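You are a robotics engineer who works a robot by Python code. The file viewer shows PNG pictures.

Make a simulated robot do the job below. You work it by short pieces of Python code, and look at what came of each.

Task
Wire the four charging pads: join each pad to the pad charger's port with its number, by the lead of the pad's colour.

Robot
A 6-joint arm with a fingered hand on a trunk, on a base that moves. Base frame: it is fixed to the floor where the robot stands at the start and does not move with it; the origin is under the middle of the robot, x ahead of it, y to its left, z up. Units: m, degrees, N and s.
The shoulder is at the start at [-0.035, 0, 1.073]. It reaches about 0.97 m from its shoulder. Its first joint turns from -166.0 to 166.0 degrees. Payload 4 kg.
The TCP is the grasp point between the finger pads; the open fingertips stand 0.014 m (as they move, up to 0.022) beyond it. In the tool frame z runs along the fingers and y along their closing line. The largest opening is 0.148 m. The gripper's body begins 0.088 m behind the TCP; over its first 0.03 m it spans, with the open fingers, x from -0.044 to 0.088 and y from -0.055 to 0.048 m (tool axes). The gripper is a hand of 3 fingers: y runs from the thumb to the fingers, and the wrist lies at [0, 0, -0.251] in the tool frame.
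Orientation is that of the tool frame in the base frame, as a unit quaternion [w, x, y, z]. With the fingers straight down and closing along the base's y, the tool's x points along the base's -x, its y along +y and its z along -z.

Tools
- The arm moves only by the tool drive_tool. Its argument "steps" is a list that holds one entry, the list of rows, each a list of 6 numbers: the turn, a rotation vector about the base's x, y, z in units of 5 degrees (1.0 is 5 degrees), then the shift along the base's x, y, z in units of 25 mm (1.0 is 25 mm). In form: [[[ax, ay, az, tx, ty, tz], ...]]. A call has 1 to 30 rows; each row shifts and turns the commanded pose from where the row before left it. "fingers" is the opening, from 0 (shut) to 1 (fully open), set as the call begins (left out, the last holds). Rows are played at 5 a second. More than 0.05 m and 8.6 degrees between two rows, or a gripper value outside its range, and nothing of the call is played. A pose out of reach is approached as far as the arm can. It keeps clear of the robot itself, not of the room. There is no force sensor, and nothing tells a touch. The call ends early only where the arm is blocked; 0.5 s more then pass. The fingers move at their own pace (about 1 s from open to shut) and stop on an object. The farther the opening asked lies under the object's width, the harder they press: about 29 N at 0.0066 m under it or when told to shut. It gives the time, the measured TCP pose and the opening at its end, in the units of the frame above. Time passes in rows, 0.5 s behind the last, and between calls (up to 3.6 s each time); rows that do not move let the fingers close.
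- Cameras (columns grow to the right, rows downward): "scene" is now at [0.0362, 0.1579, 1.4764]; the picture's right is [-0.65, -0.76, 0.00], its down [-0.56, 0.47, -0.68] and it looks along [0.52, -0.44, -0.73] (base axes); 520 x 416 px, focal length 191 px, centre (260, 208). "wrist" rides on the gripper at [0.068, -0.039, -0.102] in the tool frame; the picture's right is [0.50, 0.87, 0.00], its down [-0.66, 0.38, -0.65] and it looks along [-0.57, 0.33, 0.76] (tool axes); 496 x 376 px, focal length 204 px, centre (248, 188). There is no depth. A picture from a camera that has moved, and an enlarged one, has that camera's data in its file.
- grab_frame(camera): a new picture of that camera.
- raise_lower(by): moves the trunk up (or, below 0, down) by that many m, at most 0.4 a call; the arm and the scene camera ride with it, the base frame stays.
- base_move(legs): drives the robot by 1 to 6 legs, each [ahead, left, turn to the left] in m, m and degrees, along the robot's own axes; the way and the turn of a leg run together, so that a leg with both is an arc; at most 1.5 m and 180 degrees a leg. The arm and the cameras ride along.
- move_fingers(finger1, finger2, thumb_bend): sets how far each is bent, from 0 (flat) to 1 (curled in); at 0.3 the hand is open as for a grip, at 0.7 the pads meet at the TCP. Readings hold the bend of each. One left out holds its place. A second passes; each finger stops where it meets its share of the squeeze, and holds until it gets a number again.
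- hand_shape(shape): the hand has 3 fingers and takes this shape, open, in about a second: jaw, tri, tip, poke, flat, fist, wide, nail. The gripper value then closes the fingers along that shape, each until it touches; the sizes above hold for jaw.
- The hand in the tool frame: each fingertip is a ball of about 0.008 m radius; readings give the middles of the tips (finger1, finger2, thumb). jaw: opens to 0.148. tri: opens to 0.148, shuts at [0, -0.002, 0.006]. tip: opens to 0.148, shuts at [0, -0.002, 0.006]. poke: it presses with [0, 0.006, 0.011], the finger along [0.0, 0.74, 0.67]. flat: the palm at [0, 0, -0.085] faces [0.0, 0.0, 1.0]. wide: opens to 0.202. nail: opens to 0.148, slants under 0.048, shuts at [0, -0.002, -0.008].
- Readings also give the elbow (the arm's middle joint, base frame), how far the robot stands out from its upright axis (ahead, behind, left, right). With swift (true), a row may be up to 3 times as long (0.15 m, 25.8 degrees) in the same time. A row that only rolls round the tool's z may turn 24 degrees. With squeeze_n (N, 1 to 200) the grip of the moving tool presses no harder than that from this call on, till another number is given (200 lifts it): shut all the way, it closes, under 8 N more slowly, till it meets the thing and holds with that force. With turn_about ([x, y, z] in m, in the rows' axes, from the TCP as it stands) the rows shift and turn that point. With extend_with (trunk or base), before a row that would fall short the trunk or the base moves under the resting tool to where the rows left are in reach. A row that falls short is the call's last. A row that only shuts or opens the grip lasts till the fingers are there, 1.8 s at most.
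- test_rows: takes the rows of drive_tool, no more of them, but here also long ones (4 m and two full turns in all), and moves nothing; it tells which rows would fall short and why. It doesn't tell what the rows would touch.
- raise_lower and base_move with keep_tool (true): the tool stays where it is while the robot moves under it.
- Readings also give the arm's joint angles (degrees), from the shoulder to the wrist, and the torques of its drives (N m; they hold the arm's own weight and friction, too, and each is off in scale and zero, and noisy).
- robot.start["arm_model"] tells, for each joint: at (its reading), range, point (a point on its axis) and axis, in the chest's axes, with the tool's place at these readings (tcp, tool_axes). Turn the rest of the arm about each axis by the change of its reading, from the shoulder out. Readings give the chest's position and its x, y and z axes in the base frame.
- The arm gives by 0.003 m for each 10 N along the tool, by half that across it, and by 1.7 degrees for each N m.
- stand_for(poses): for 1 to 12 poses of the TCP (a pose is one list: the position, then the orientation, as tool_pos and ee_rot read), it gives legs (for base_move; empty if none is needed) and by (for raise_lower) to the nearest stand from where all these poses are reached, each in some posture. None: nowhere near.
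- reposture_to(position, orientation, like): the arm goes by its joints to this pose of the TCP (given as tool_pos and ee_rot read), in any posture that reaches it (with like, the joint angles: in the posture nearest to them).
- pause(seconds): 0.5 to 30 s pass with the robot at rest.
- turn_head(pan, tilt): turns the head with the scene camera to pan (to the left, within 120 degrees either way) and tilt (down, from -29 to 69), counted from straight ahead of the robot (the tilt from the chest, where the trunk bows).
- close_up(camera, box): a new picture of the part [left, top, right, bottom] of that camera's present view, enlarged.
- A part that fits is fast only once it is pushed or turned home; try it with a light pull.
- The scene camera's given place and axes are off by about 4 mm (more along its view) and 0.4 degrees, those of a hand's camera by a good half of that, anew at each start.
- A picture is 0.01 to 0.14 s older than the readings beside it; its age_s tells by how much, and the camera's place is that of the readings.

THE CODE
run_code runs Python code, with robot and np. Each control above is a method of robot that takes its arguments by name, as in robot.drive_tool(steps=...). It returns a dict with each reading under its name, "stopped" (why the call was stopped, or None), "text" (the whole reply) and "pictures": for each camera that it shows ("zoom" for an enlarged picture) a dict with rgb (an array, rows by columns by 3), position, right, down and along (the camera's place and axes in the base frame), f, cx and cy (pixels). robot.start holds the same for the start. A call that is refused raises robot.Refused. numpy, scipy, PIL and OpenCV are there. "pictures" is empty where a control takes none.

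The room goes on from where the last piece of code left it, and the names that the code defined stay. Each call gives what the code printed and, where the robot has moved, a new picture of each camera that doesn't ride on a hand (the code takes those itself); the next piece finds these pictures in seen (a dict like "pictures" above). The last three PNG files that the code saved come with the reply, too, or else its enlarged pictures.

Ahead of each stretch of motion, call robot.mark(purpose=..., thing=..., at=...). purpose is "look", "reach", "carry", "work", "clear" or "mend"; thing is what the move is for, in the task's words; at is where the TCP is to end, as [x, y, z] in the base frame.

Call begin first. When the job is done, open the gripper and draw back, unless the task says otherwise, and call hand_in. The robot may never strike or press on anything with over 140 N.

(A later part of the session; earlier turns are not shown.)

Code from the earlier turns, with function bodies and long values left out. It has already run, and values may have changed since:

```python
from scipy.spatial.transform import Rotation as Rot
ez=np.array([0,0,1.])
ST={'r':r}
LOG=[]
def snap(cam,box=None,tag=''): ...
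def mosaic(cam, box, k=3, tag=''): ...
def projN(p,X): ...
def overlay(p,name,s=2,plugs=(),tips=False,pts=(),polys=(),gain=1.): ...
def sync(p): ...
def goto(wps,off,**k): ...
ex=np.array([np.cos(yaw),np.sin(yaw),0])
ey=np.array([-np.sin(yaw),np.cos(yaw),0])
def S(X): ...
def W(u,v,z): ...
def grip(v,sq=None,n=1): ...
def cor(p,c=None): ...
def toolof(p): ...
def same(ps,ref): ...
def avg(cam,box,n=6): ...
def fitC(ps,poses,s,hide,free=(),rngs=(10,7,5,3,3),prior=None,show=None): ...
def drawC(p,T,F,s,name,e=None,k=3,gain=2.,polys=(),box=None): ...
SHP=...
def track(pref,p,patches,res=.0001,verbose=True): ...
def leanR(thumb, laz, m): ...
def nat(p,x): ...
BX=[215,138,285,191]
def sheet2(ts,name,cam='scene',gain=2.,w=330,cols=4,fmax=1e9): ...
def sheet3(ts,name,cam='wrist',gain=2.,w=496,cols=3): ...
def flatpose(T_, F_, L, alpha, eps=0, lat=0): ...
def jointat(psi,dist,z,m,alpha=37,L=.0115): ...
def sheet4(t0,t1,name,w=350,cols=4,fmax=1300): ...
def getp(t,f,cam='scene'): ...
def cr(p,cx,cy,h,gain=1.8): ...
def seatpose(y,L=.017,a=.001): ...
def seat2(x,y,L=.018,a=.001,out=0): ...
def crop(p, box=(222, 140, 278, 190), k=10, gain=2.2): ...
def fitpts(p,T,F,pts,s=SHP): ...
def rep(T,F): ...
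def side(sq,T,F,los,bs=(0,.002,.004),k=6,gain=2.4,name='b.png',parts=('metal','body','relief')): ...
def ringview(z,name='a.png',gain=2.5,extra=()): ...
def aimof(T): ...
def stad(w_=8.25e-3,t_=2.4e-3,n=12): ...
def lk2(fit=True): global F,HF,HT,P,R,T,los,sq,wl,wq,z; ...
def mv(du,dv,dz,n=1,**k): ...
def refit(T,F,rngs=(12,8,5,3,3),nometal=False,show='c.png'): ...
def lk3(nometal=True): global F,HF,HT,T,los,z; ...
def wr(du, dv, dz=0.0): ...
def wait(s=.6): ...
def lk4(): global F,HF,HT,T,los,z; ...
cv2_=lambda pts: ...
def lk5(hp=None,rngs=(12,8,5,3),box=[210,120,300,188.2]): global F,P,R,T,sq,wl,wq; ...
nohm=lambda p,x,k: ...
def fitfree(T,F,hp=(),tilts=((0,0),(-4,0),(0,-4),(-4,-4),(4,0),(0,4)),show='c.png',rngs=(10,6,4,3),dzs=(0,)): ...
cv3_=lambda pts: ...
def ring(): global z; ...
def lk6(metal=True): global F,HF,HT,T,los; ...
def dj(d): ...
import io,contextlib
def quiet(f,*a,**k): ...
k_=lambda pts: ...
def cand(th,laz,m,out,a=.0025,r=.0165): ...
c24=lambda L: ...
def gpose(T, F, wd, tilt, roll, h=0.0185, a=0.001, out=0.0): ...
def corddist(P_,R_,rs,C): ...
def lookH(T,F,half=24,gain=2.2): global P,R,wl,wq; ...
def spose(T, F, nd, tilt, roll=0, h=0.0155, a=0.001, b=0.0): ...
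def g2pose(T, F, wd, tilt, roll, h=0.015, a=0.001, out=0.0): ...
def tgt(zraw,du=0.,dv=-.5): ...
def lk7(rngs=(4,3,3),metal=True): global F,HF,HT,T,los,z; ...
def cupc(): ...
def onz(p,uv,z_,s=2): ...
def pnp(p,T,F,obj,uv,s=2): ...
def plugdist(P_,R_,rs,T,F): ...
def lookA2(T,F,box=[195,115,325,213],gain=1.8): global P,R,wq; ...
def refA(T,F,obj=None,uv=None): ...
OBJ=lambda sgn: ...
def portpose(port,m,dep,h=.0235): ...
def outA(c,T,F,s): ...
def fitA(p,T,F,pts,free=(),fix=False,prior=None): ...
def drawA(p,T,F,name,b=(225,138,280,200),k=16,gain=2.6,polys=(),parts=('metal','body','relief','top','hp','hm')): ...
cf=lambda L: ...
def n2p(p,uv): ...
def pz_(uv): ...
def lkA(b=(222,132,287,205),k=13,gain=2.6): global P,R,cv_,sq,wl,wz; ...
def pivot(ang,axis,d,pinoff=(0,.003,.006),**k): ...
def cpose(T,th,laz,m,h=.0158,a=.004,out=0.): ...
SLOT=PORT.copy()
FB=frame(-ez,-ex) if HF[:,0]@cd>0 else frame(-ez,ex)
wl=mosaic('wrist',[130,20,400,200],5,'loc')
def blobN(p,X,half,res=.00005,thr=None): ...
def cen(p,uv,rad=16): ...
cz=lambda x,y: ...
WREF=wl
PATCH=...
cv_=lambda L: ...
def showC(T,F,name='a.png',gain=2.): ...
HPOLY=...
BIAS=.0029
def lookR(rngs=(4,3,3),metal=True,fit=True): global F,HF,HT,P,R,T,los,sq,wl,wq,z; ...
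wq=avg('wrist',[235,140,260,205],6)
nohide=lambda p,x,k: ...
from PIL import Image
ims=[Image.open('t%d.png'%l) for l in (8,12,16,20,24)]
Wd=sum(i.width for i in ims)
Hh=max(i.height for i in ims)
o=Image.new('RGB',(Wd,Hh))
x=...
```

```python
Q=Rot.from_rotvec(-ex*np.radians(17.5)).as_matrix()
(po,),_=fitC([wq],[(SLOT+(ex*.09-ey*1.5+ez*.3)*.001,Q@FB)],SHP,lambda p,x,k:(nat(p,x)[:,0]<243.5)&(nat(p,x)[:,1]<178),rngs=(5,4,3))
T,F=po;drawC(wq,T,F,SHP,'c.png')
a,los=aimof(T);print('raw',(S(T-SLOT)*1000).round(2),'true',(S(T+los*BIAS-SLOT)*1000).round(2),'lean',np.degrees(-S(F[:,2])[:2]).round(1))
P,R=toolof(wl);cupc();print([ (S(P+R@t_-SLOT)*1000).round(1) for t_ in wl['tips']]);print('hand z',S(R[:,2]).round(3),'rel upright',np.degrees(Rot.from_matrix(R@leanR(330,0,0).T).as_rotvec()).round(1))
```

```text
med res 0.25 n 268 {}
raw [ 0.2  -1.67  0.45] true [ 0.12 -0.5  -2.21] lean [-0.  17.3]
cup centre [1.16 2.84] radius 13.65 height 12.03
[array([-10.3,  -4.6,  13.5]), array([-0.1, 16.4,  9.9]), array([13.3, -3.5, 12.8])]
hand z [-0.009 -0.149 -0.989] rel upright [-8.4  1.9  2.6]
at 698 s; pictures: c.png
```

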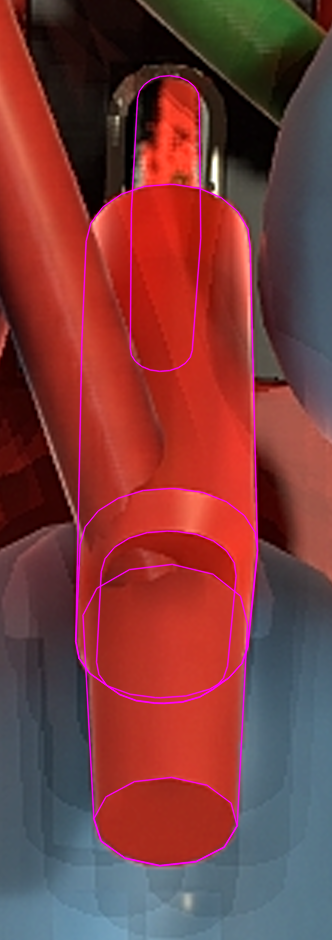

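```python
off=sync(wl)
Ru=leanR(331,0,0)
def cuppose(u,v,h,Rr=None):
    Rr=Ru if Rr is None else Rr
    return SLOT+(ex*u+ey*v+ez*h)*.001-Rr@np.array([0,0,.006]),Rr
Pg,Rg=cuppose(0.1,-2.2,14.5)
robot.mark(purpose="mend",thing="set the red lead's small plug upright in the red pad's port",at=[float(x) for x in Pg])
goto([(Pg,Rg)],off,vmax=.0012,amax=1.8,fingers=.07,squeeze_n=6)
def lookS(lean=None,box=[232,135,263,205]):
    # plug standing in the slot, fingers open
    global wq,wl,P,R,T,F
    for i in range(3): snap('wrist');LOG.pop()
    wq=avg('wrist',box,6);wl=mosaic('wrist',[130,20,400,200],5,'loc');same([wq],wl)
    with contextlib.redirect_stdout(io.StringIO()): ob=track(WREF,wl,PATCH)
    P,R=toolof(wl);print('marks',[o[0] for o in ob],'tq',ST['r']['joint torques'][1:4:2],'tcp',(S(P-SLOT)*1000).round(2));cupc()
    ims=[]
    for ln in (lean or (0,6,12)):
        Q=Rot.from_rotvec(-ex*np.radians(ln)).as_matrix();drawC(wq,SLOT+(ex*.1-ey*1.45+ez*.2)*.001,Q@FB,SHP,'t.png');ims.append(Image.open('t.png').copy())
    o=Image.new('RGB',(sum(i.width for i in ims),max(i.height for i in ims)));x=0
    for i in ims:o.paste(i,(x,0));x+=i.width
    o.save('c.png');overlay(wl,'b.png',1,gain=1.3)
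lookS()
```

```text
rows 6 t 699.6 pos [ 0.7486 -0.1182  0.8443] err mm [-0.  -0.3 -1.8] deg [ 0.23  0.07 -0.14] j [3.4, 48.5, 0.0, 62.0, 0.7, 59.9, -147.0] tq [1.06, -23.62, 0.2, -6.78, 0.06, -0.13, -0.04] bend [0.67, 0.67, 0.67] tips [[0.0109, 0.006, 0.0056], [-0.0118, 0.0069, 0.0062], [-0.0007, -0.0129, 0.0061]]
marks ['rs1', 'gs1', 'three'] tq [-23.62, -6.78] tcp [-0.5  -1.33 20.52]
cup centre [-0.27 -0.65] radius 13.01 height 14.55
at 700 s; pictures: scene, t.png, c.png, b.png
```

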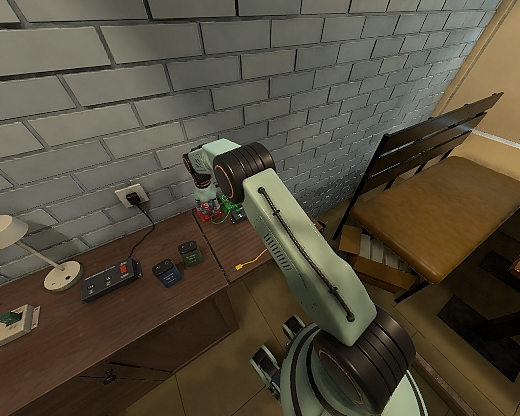

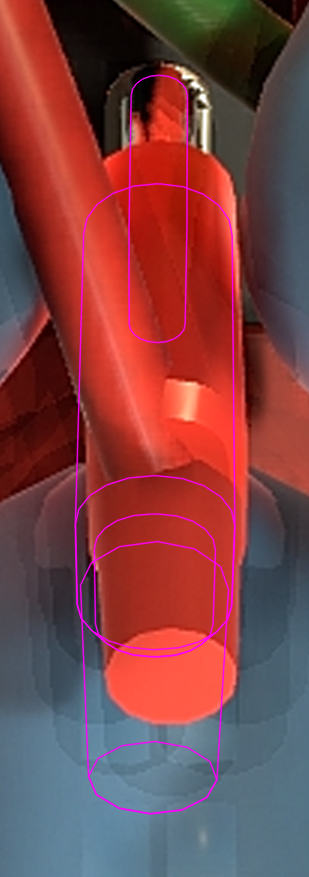

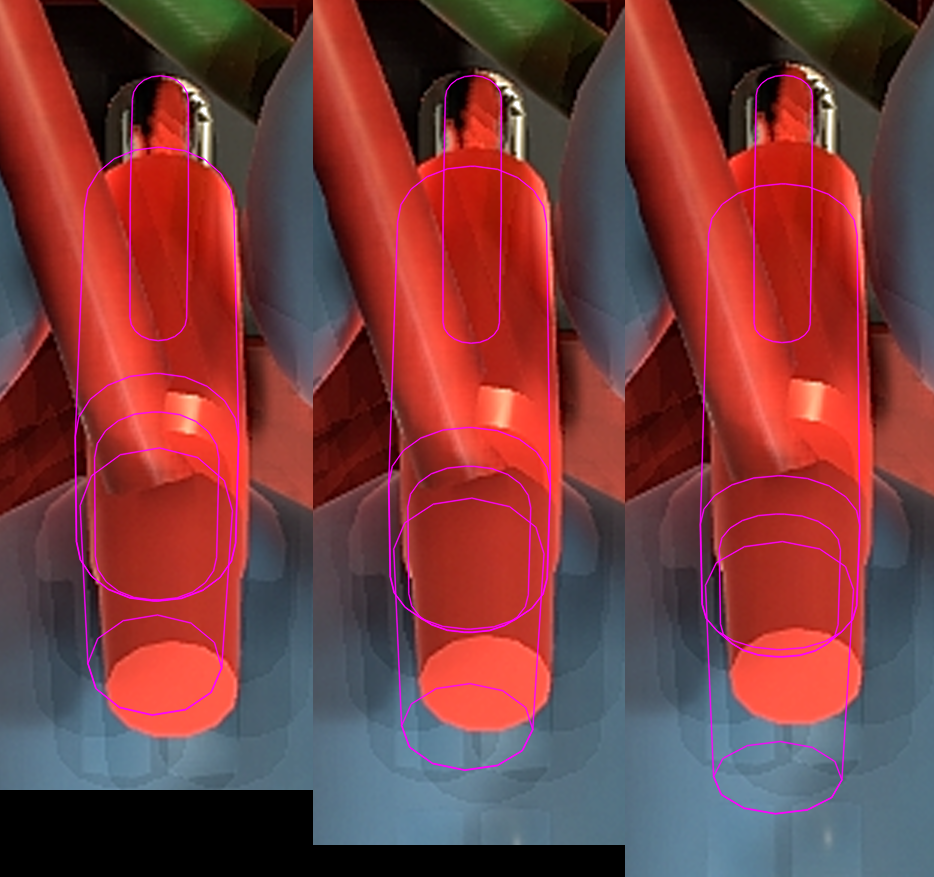

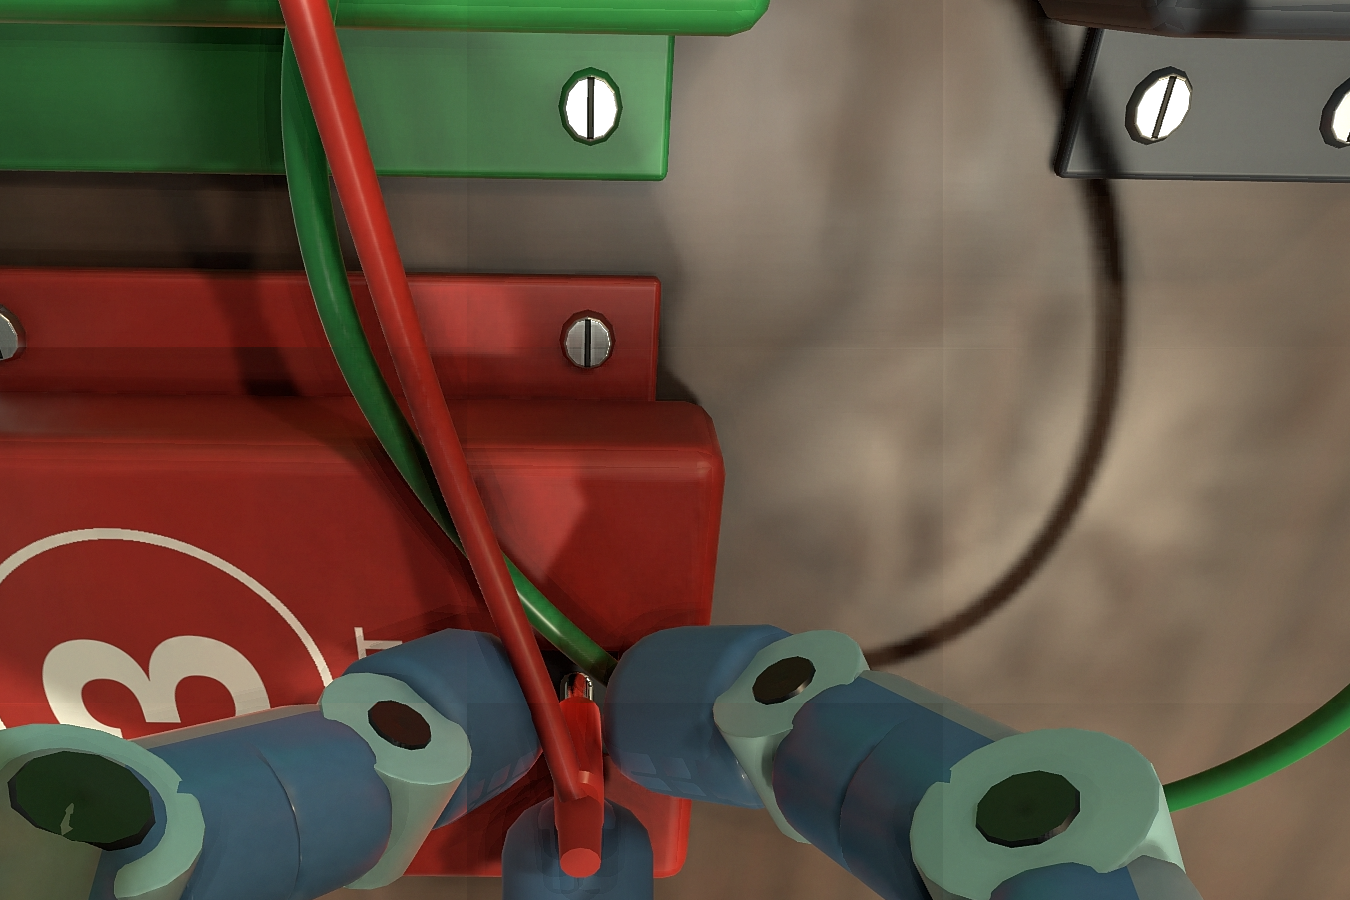

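```python
robot.mark(purpose="reach",thing="strain relief of the red lead's small plug",at=[float(x) for x in SLOT+ez*.032])
mv(0.5,0.2,11.5,4)
lookS()
```

```text
None t 700.7 [0.7497, -0.1194, 0.8554] tq [0.86, -23.28, 0.0, -7.2, -0.05, -0.08, -0.03] tips [[0.0109, 0.006, 0.0056], [-0.0118, 0.0069, 0.0062], [-0.0007, -0.0129, 0.0061]]
marks ['rs1', 'rs2', 'gs1', 'three', 'rt'] tq [-23.28, -7.2] tcp [ 0.82 -1.67 32.44]
cup centre [ 1.05 -1.01] radius 13.01 height 26.47
at 701 s; pictures: scene, t.png, c.png, b.png
```

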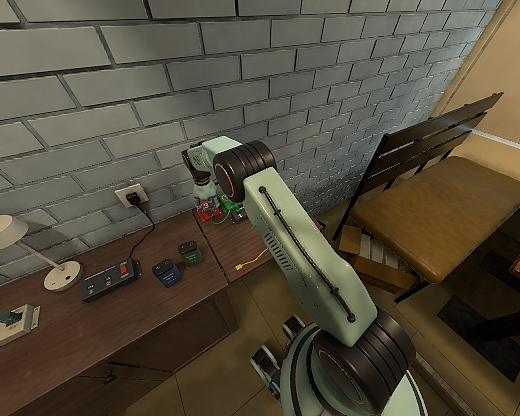

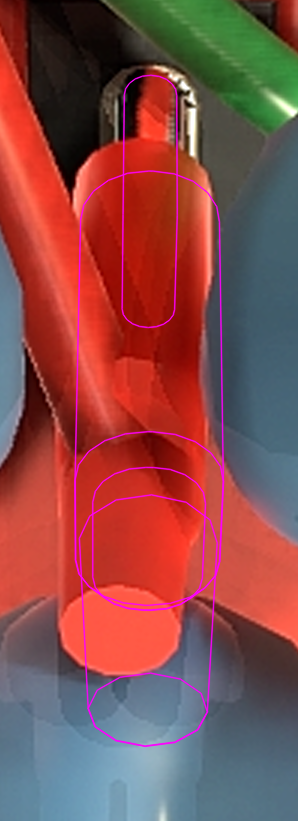

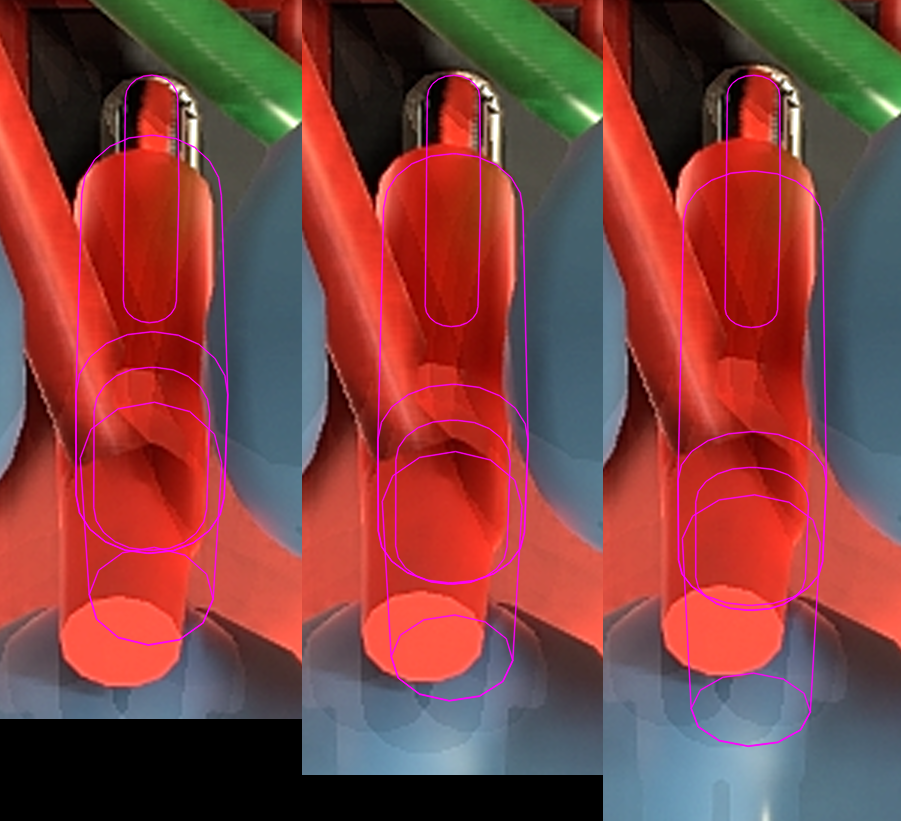

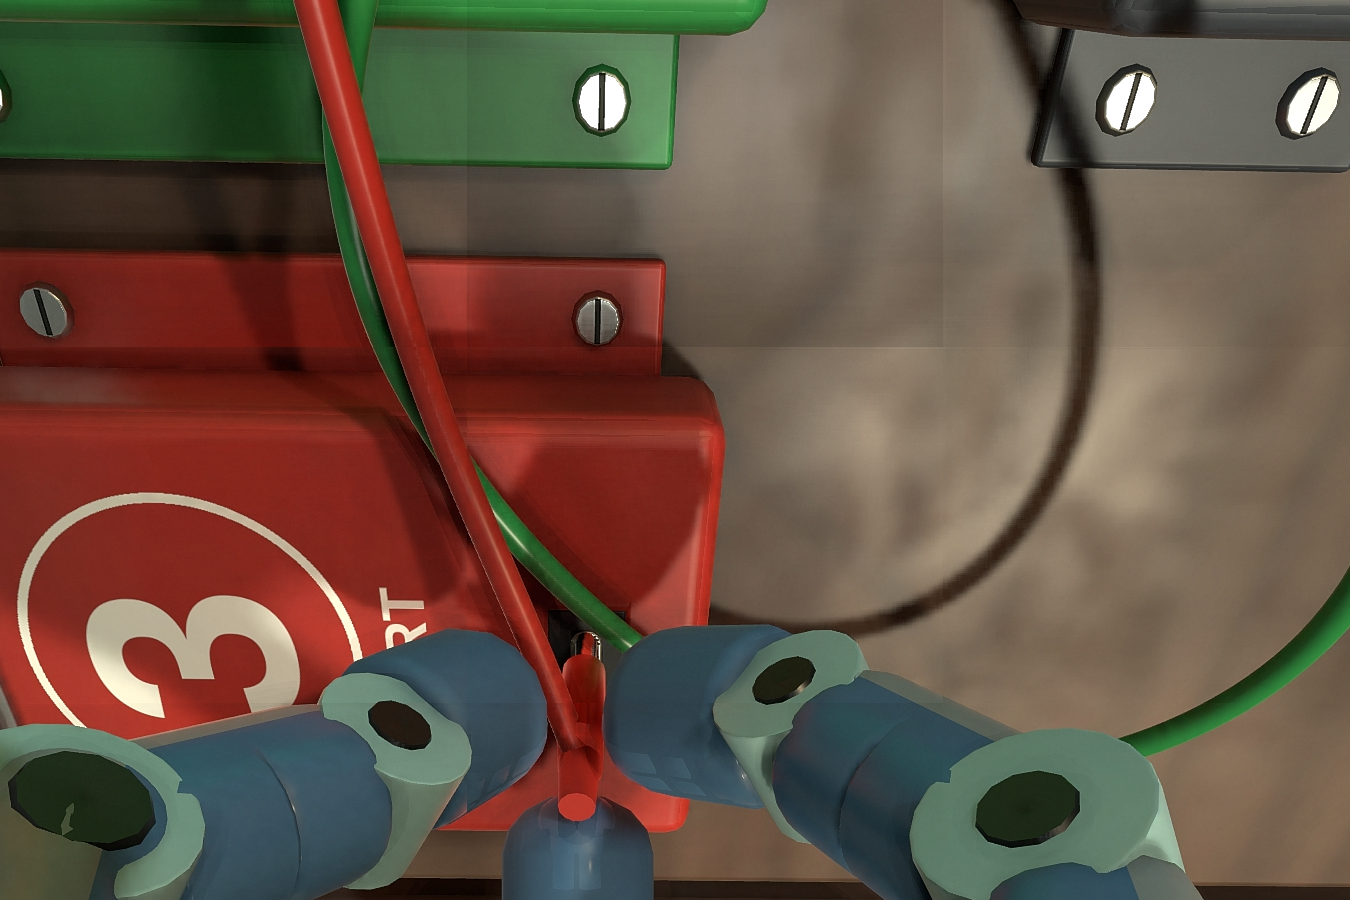

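```python
mv(-0.7,1.1,-0.4,1,fingers=.04,squeeze_n=14)
mv(0,0,-2,4,fingers=0,squeeze_n=14)
lookS((-4,0,4))
```

```text
None t 701.4 [0.7488, -0.119, 0.8565] tq [0.89, -23.21, 0.22, -6.72, 0.0, -0.01, -0.02] tips [[0.0058, 0.0032, 0.0039], [-0.008, 0.0036, 0.0039], [-0.0001, -0.0088, 0.0036]]
None t 702.7 [0.7493, -0.1184, 0.857] tq [1.55, -19.8, 0.16, -5.48, -0.2, -0.29, -0.01] tips [[0.0091, 0.0052, 0.005], [-0.0093, 0.006, 0.0059], [-0.0004, -0.0021, 0.0048]]
marks ['rs1', 'rs2', 'gs1', 'three', 'rt'] tq [-19.8, -5.48] tcp [-0.19 -0.37 33.04]
cup centre [-6.51  3.16] radius 9.36 height 27.81
at 703 s; pictures: scene, t.png, c.png, b.png
```

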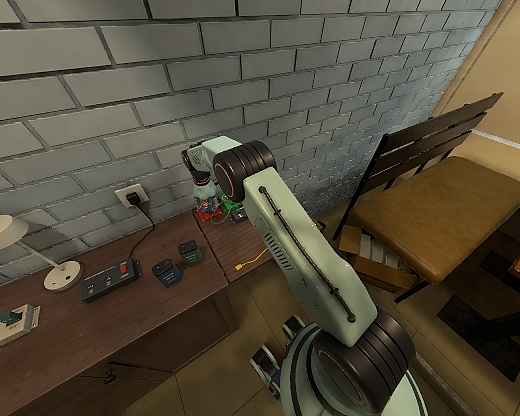

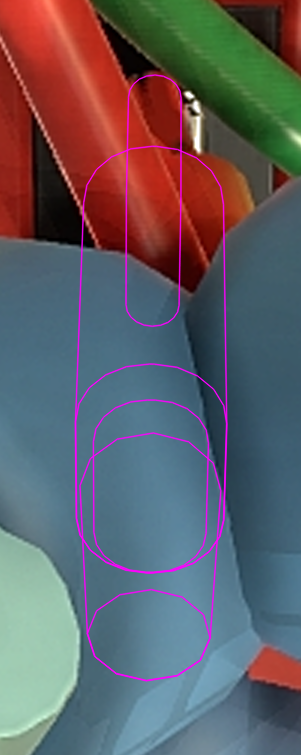

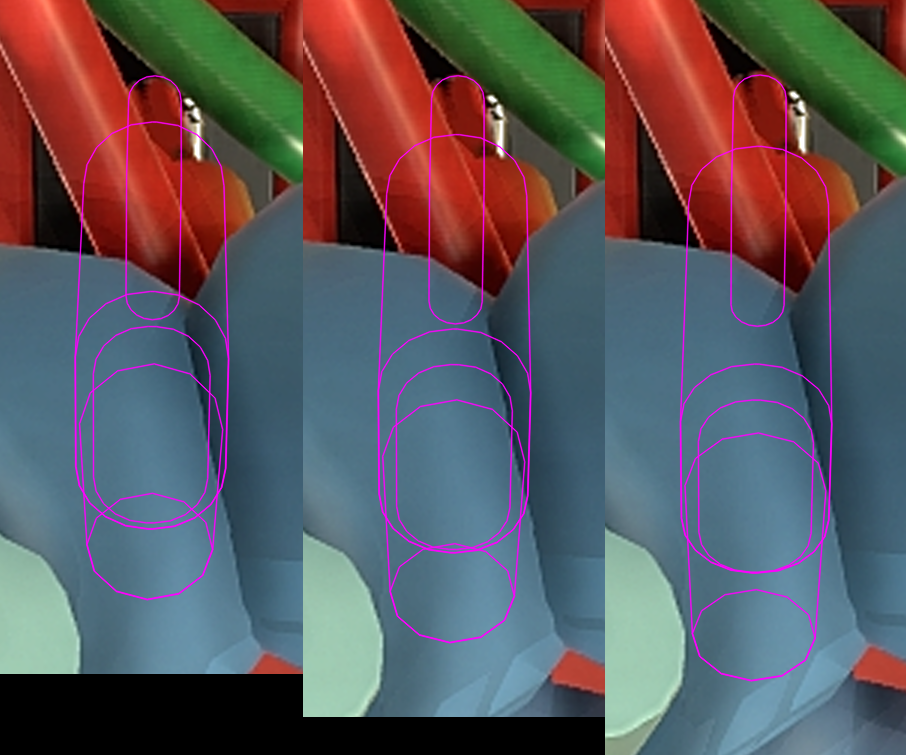

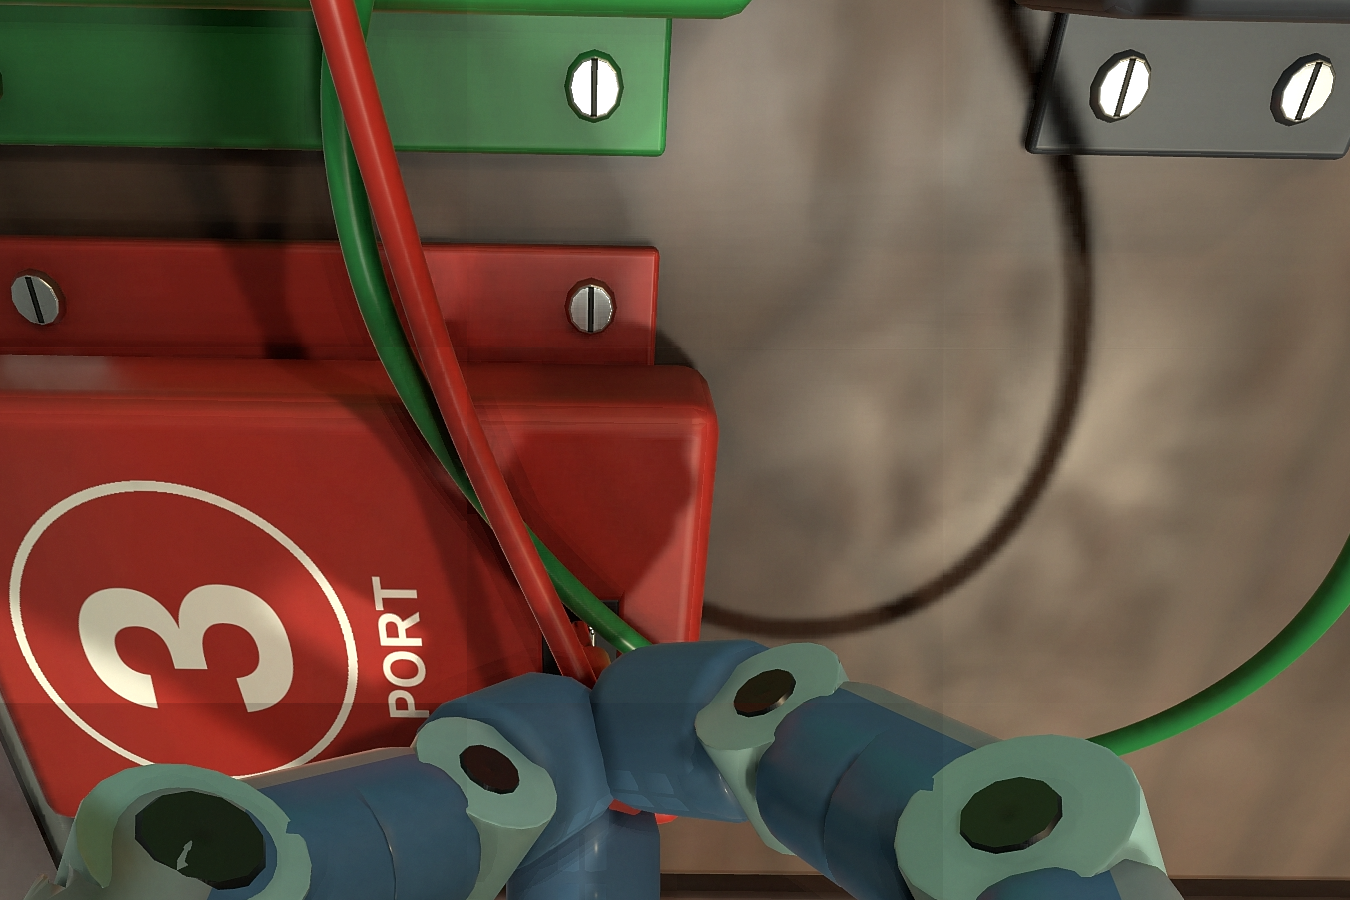

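```python
z=avg('wrist',[232,135,268,190],6);same([z],wl)
ims=[]
for lu,lv in ((-8,5),(-12,7),(-16,9)):
    Q=Rot.from_rotvec((-ex*lv+ey*lu)*np.pi/180).as_matrix();drawC(z,SLOT+(ex*(.1-lu*.03)-ey*1.45+ez*.2)*.001,Q@FB,SHP,'t.png');ims.append(Image.open('t.png').copy())
o=Image.new('RGB',(sum(i.width for i in ims),max(i.height for i in ims)));x=0
for i in ims:o.paste(i,(x,0));x+=i.width
o.save('c.png')
s0=snap('scene');c_=nat(s0,projN(cor(s0),SLOT+ez*.012)) if 'x' in 'x' else None
print(c_)
zs=avg('scene',[c_[0]-14,c_[1]-11,c_[0]+14,c_[1]+11.4],8);overlay(zs,'a.png',2,gain=1.5)
```

```text
[195.2118 191.78  ]
at 703 s; pictures: t.png, c.png, a.png
```

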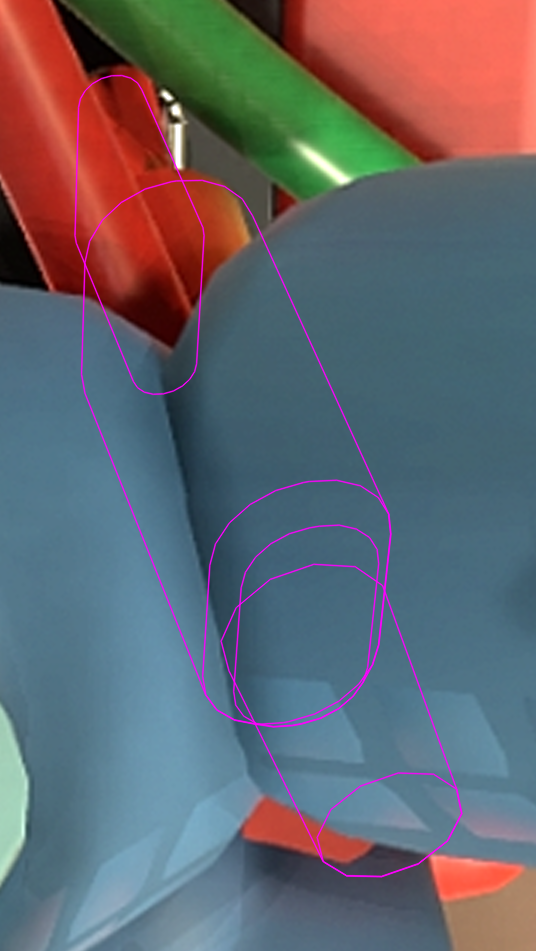

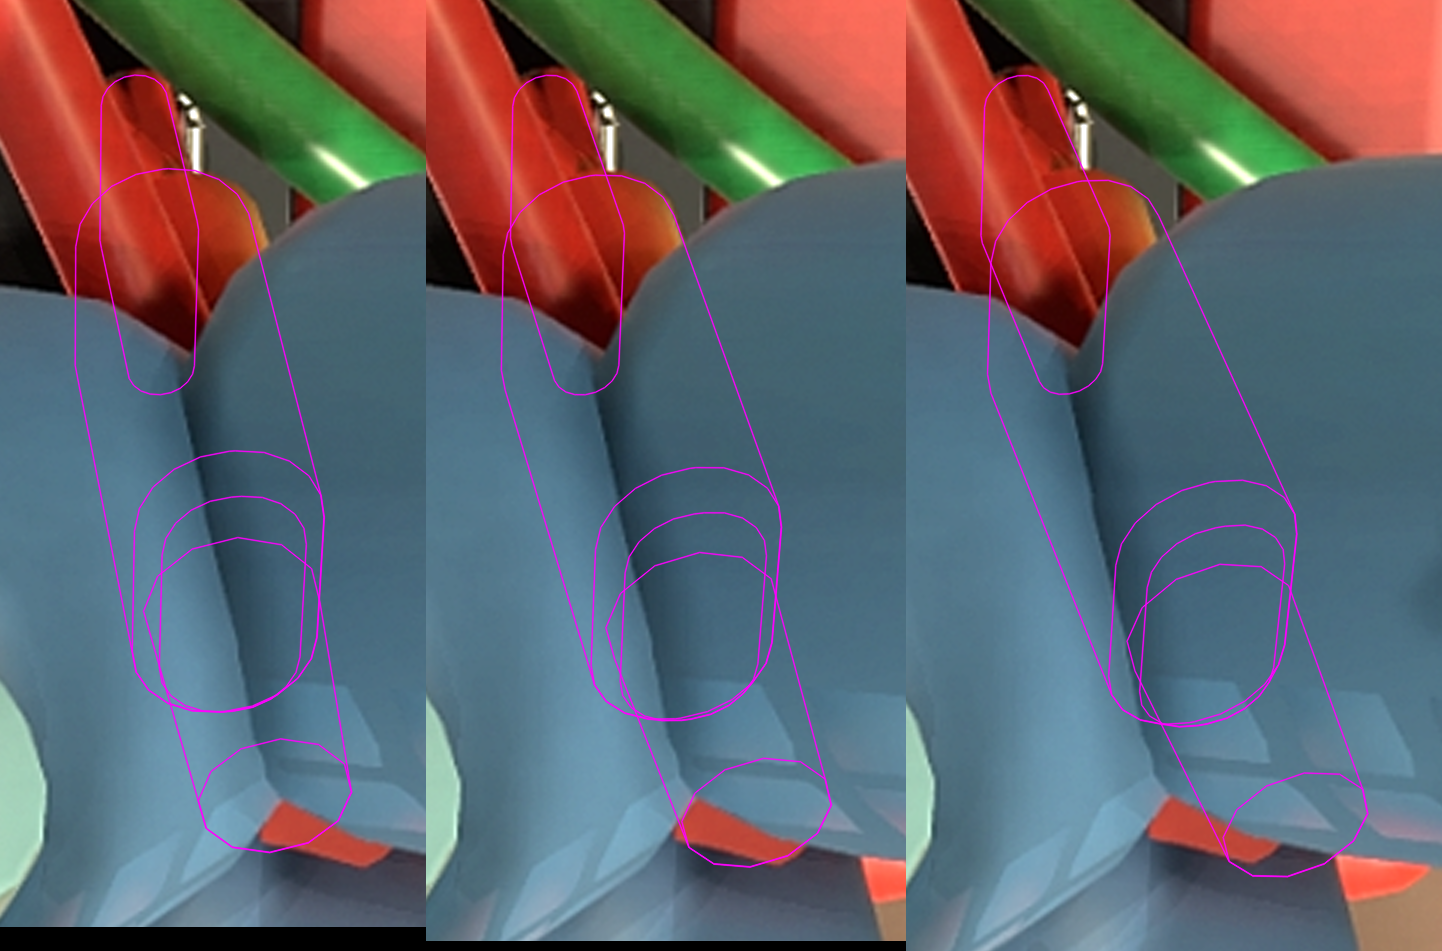

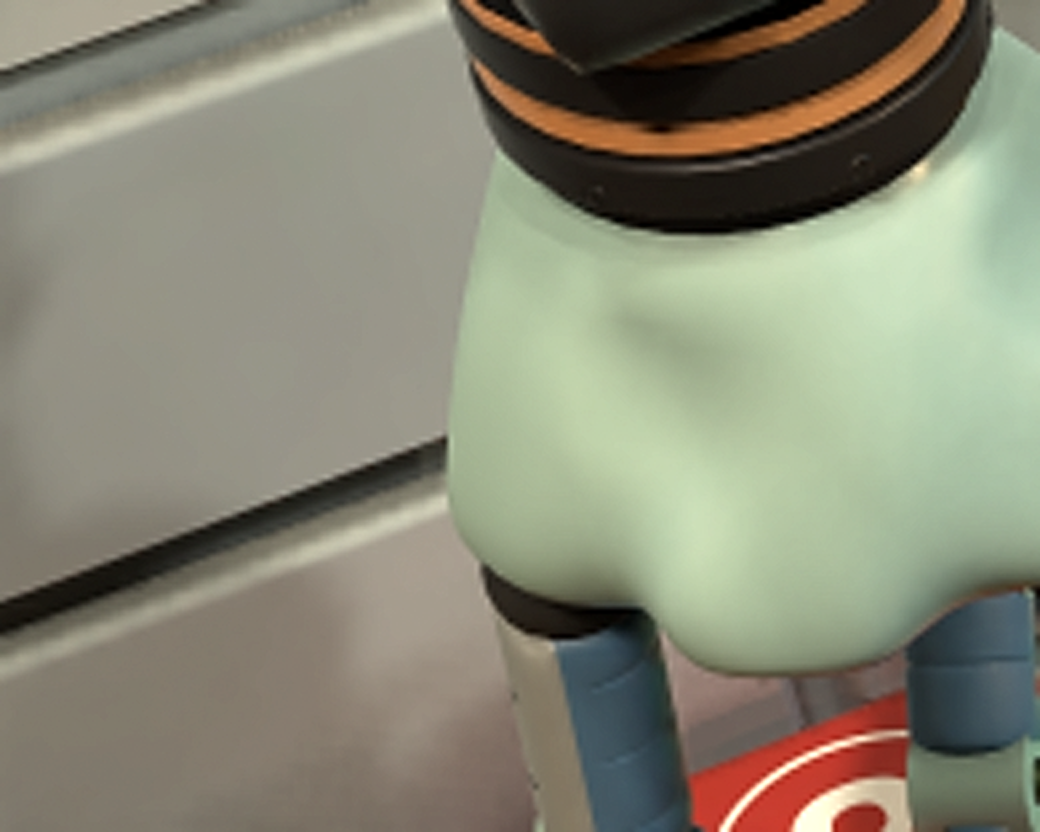

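```python
robot.mark(purpose="work",thing="press the red lead's small plug home in the red pad's port",at=[float(x) for x in SLOT+ez*.0255])
mv(5.6,-3.1,0,4)
def lookP(leans=((0,0),),dz=(0.2,),box=[232,132,268,190]):
    global wl,P,R,z
    for i in range(3): snap('wrist');LOG.pop()
    z=avg('wrist',box,6);wl=mosaic('wrist',[130,20,400,200],5,'loc');same([z],wl)
    with contextlib.redirect_stdout(io.StringIO()): ob=track(WREF,wl,PATCH)
    same([z],wl)
    P,R=toolof(wl);print('marks',[o[0] for o in ob],'tq',ST['r']['joint torques'][1:4:2],'tcp',(S(P-SLOT)*1000).round(2));cupc()
    ims=[]
    for d in dz:
      for lu,lv in leans:
        Q=Rot.from_rotvec((-ex*lv+ey*lu)*np.pi/180).as_matrix();drawC(z,SLOT+(ex*(.1-lu*.03)-ey*1.45+ez*d)*.001,Q@FB,SHP,'t.png');ims.append(Image.open('t.png').copy())
    o=Image.new('RGB',(sum(i.width for i in ims),max(i.height for i in ims)));x=0
    for i in ims:o.paste(i,(x,0));x+=i.width
    o.save('c.png');overlay(wl,'b.png',1,gain=1.3)
lookP(((0,0),),(0.2,-1.5))
zs=avg('scene',[194,196,222,218.4],8);overlay(zs,'a.png',2,gain=1.5)
```

```text
None t 703.8 [0.7543, -0.1216, 0.8574] tq [2.84, -18.42, 0.3, -4.47, -0.53, -0.06, -0.09] tips [[0.0074, 0.0035, 0.0049], [-0.008, 0.0051, 0.005], [-0.0004, -0.0021, 0.0048]]
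marks ['rs1', 'rs2', 'gs1', 'three', 'rt'] tq [-18.42, -4.47] tcp [ 5.67 -3.64 33.83]
cup centre [ 0.69 -0.7 ] radius 7.88 height 28.94
at 704 s; pictures: scene, c.png, b.png, a.png
```

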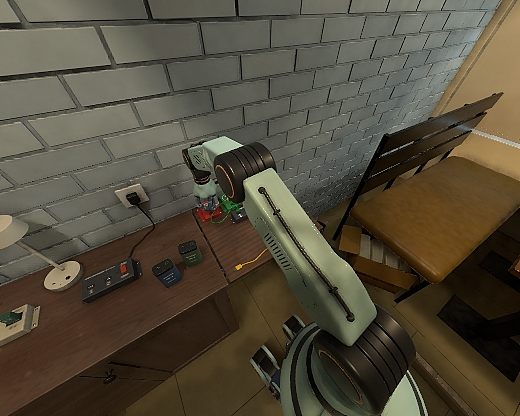

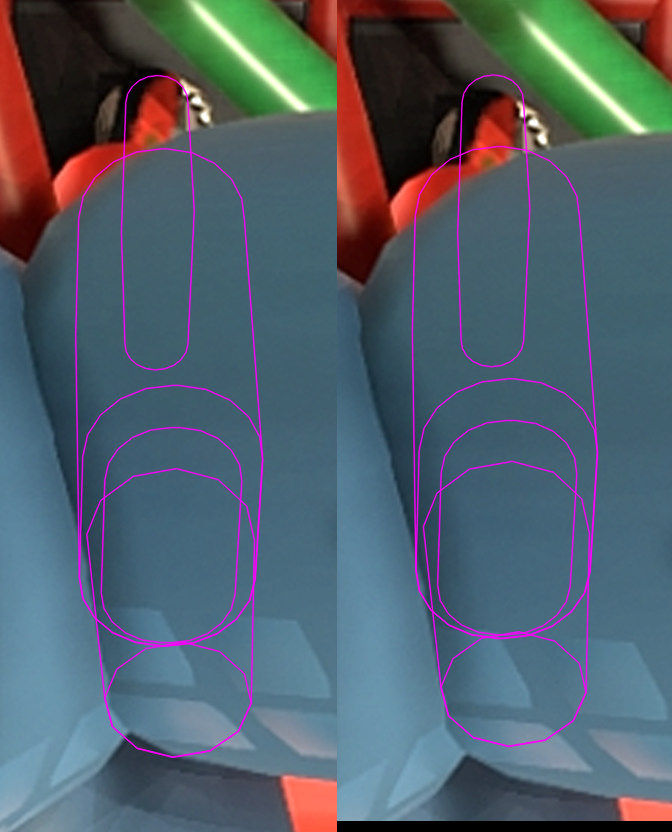

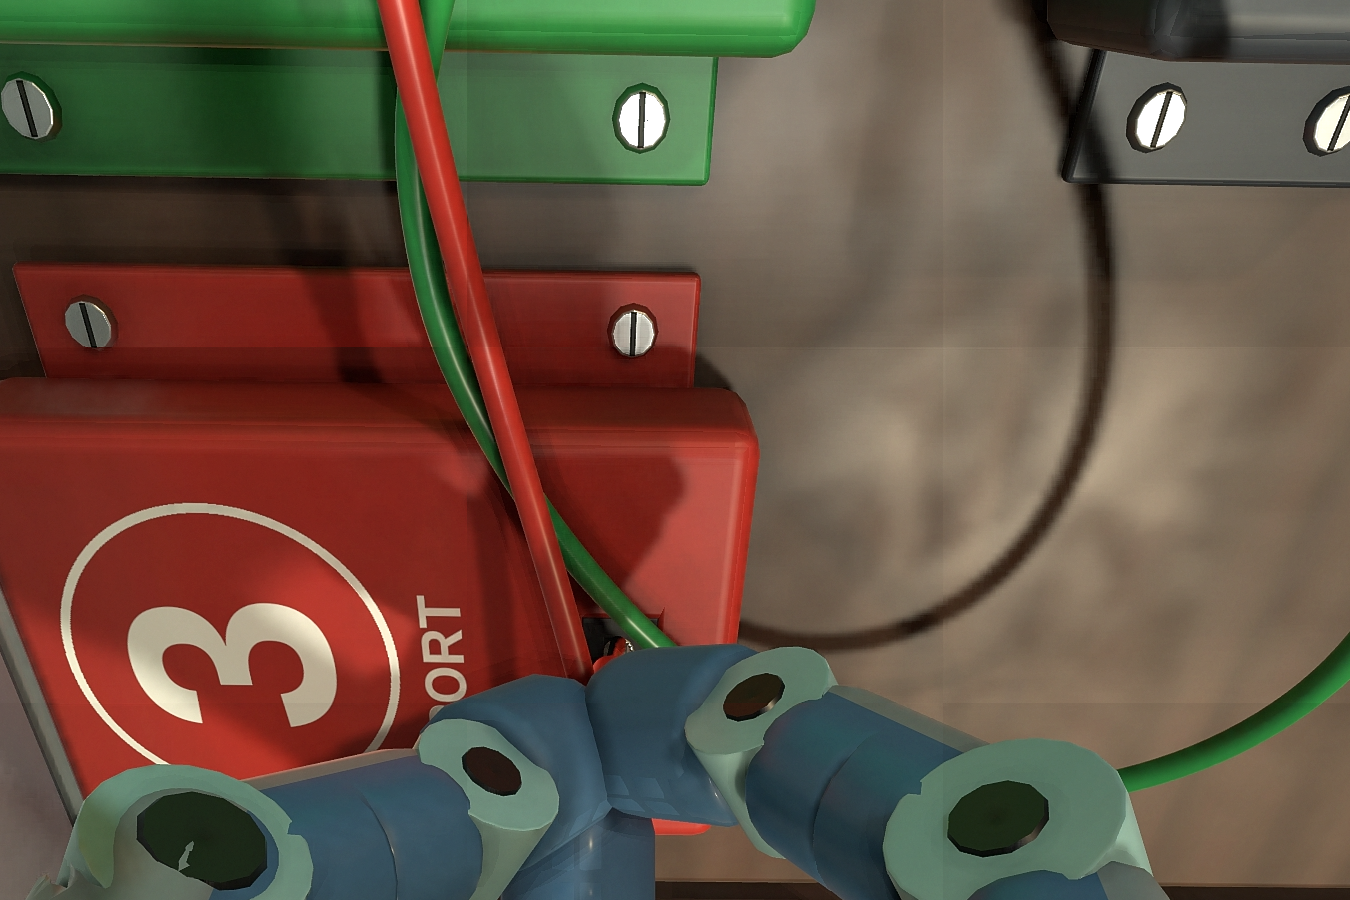

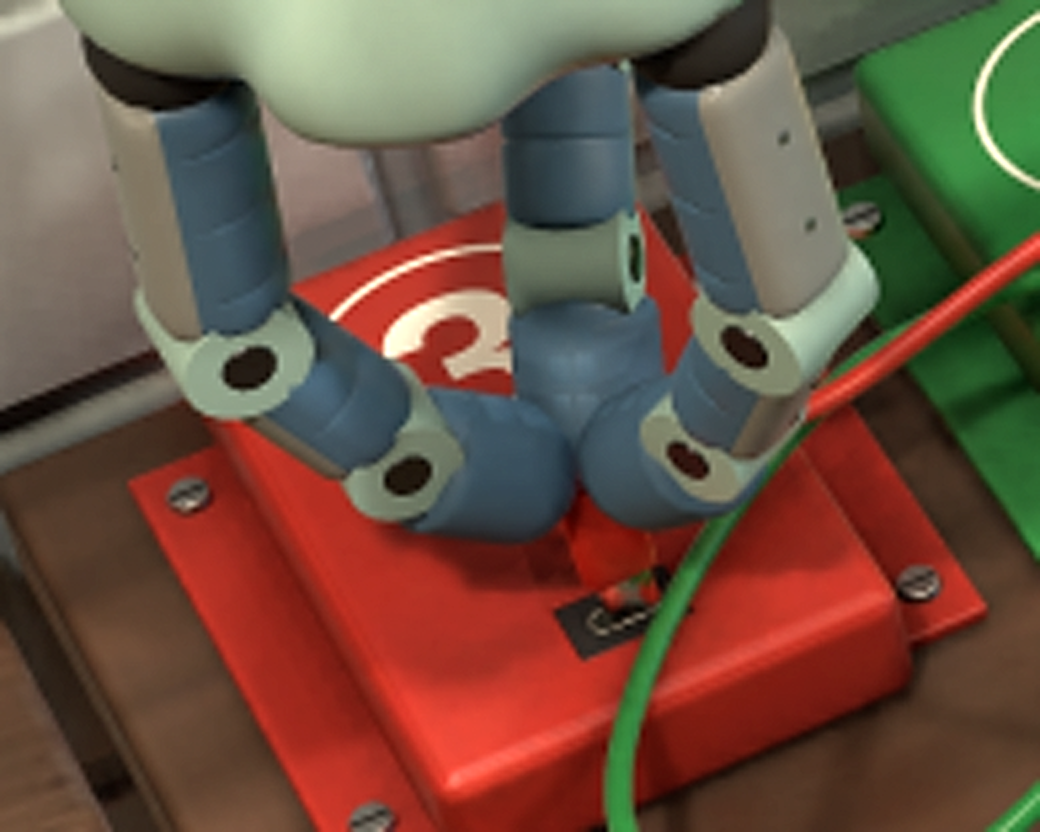

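```python
cz=cor(zs);x0=projN(cz,SLOT)
print(x0,zs['rgb'].shape,[ (projN(cz,SLOT+e*.01)-x0).round(1) for e in (ex,ey,ez)])
im=Image.fromarray(np.clip(zs['rgb']*1.6,0,255).astype(np.uint8)).crop((255,225,375,345)).resize((840,840),Image.BICUBIC);im.save('a.png')
ims=[]
for lu,lv in ((7,0),(10,0),(10,3),(13,0)):
    Q=Rot.from_rotvec((-ex*lv+ey*lu)*np.pi/180).as_matrix();drawC(z,SLOT+(ex*(.1-lu*.03)-ey*1.45+ez*.2)*.001,Q@FB,SHP,'t.png');ims.append(Image.open('t.png').copy().crop((0,0,400,400)))
o=Image.new('RGB',(1600,400));x=0
for i in ims:o.paste(i,(x,0));x+=i.width
o.save('c.png')
print([ (S(P+R@t_-SLOT)*1000).round(1) for t_ in wl['tips']])
```

```text
[311.3234 305.108 ] (416, 520, 3) [array([-13.6, -22.3]), array([-33.3,  14.2]), array([ -6.6, -23.6])]
[array([-1. , -8.4, 28.9]), array([ 5.1,  5.8, 28.9]), array([ 7.7, -4.3, 29. ])]
at 704 s; pictures: a.png, t.png, c.png
```

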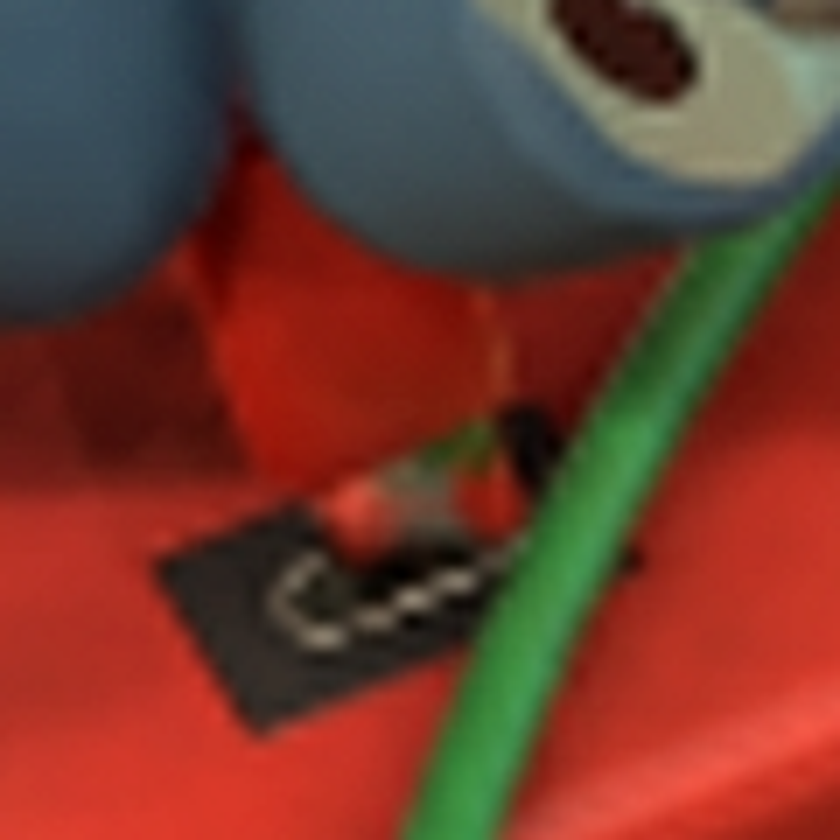

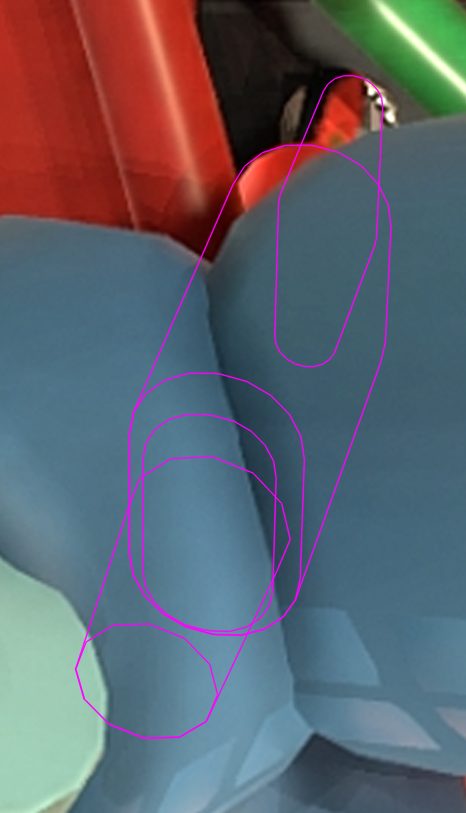

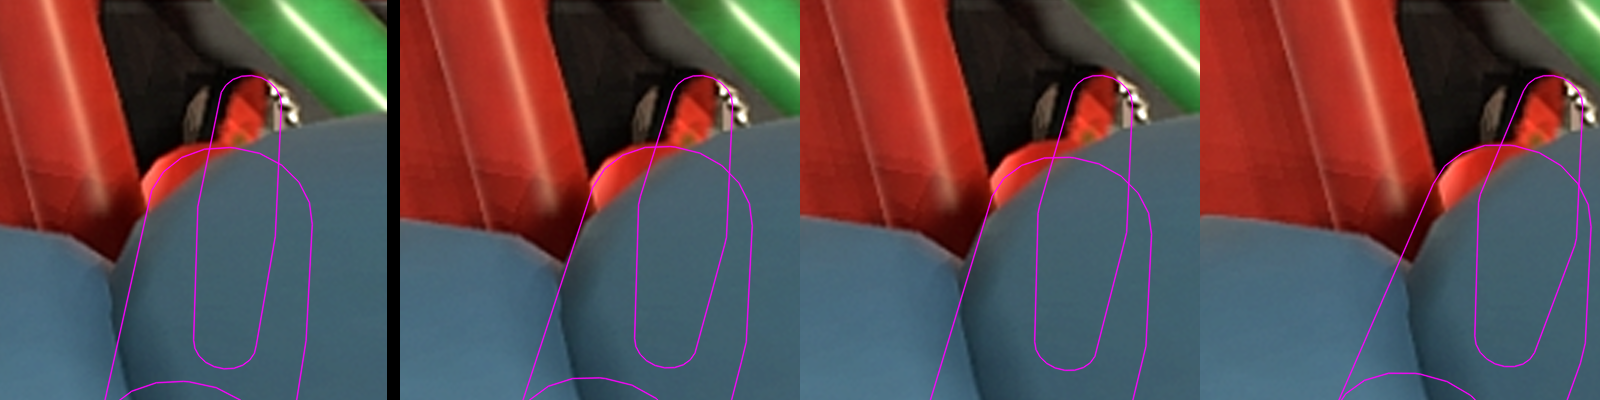

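```python
mv(-3.4,0.3,0,3)
lookP(((0,0),(3,0)),(0.2,-1.5))
zs=avg('scene',[194,196,222,218.4],8);overlay(zs,'a.png',2,gain=1.5)
```

```text
None t 704.6 [0.7508, -0.121, 0.8583] tq [2.73, -17.92, 0.26, -3.66, -0.57, 0.19, -0.05] tips [[0.0074, 0.0035, 0.0049], [-0.008, 0.0051, 0.005], [-0.0004, -0.0021, 0.0048]]
marks ['rs1', 'rs2', 'gs1', 'three', 'rt'] tq [-17.92, -3.66] tcp [ 2.25 -3.14 33.97]
cup centre [-2.74 -0.2 ] radius 7.88 height 29.08
at 705 s; pictures: scene, c.png, b.png, a.png
```

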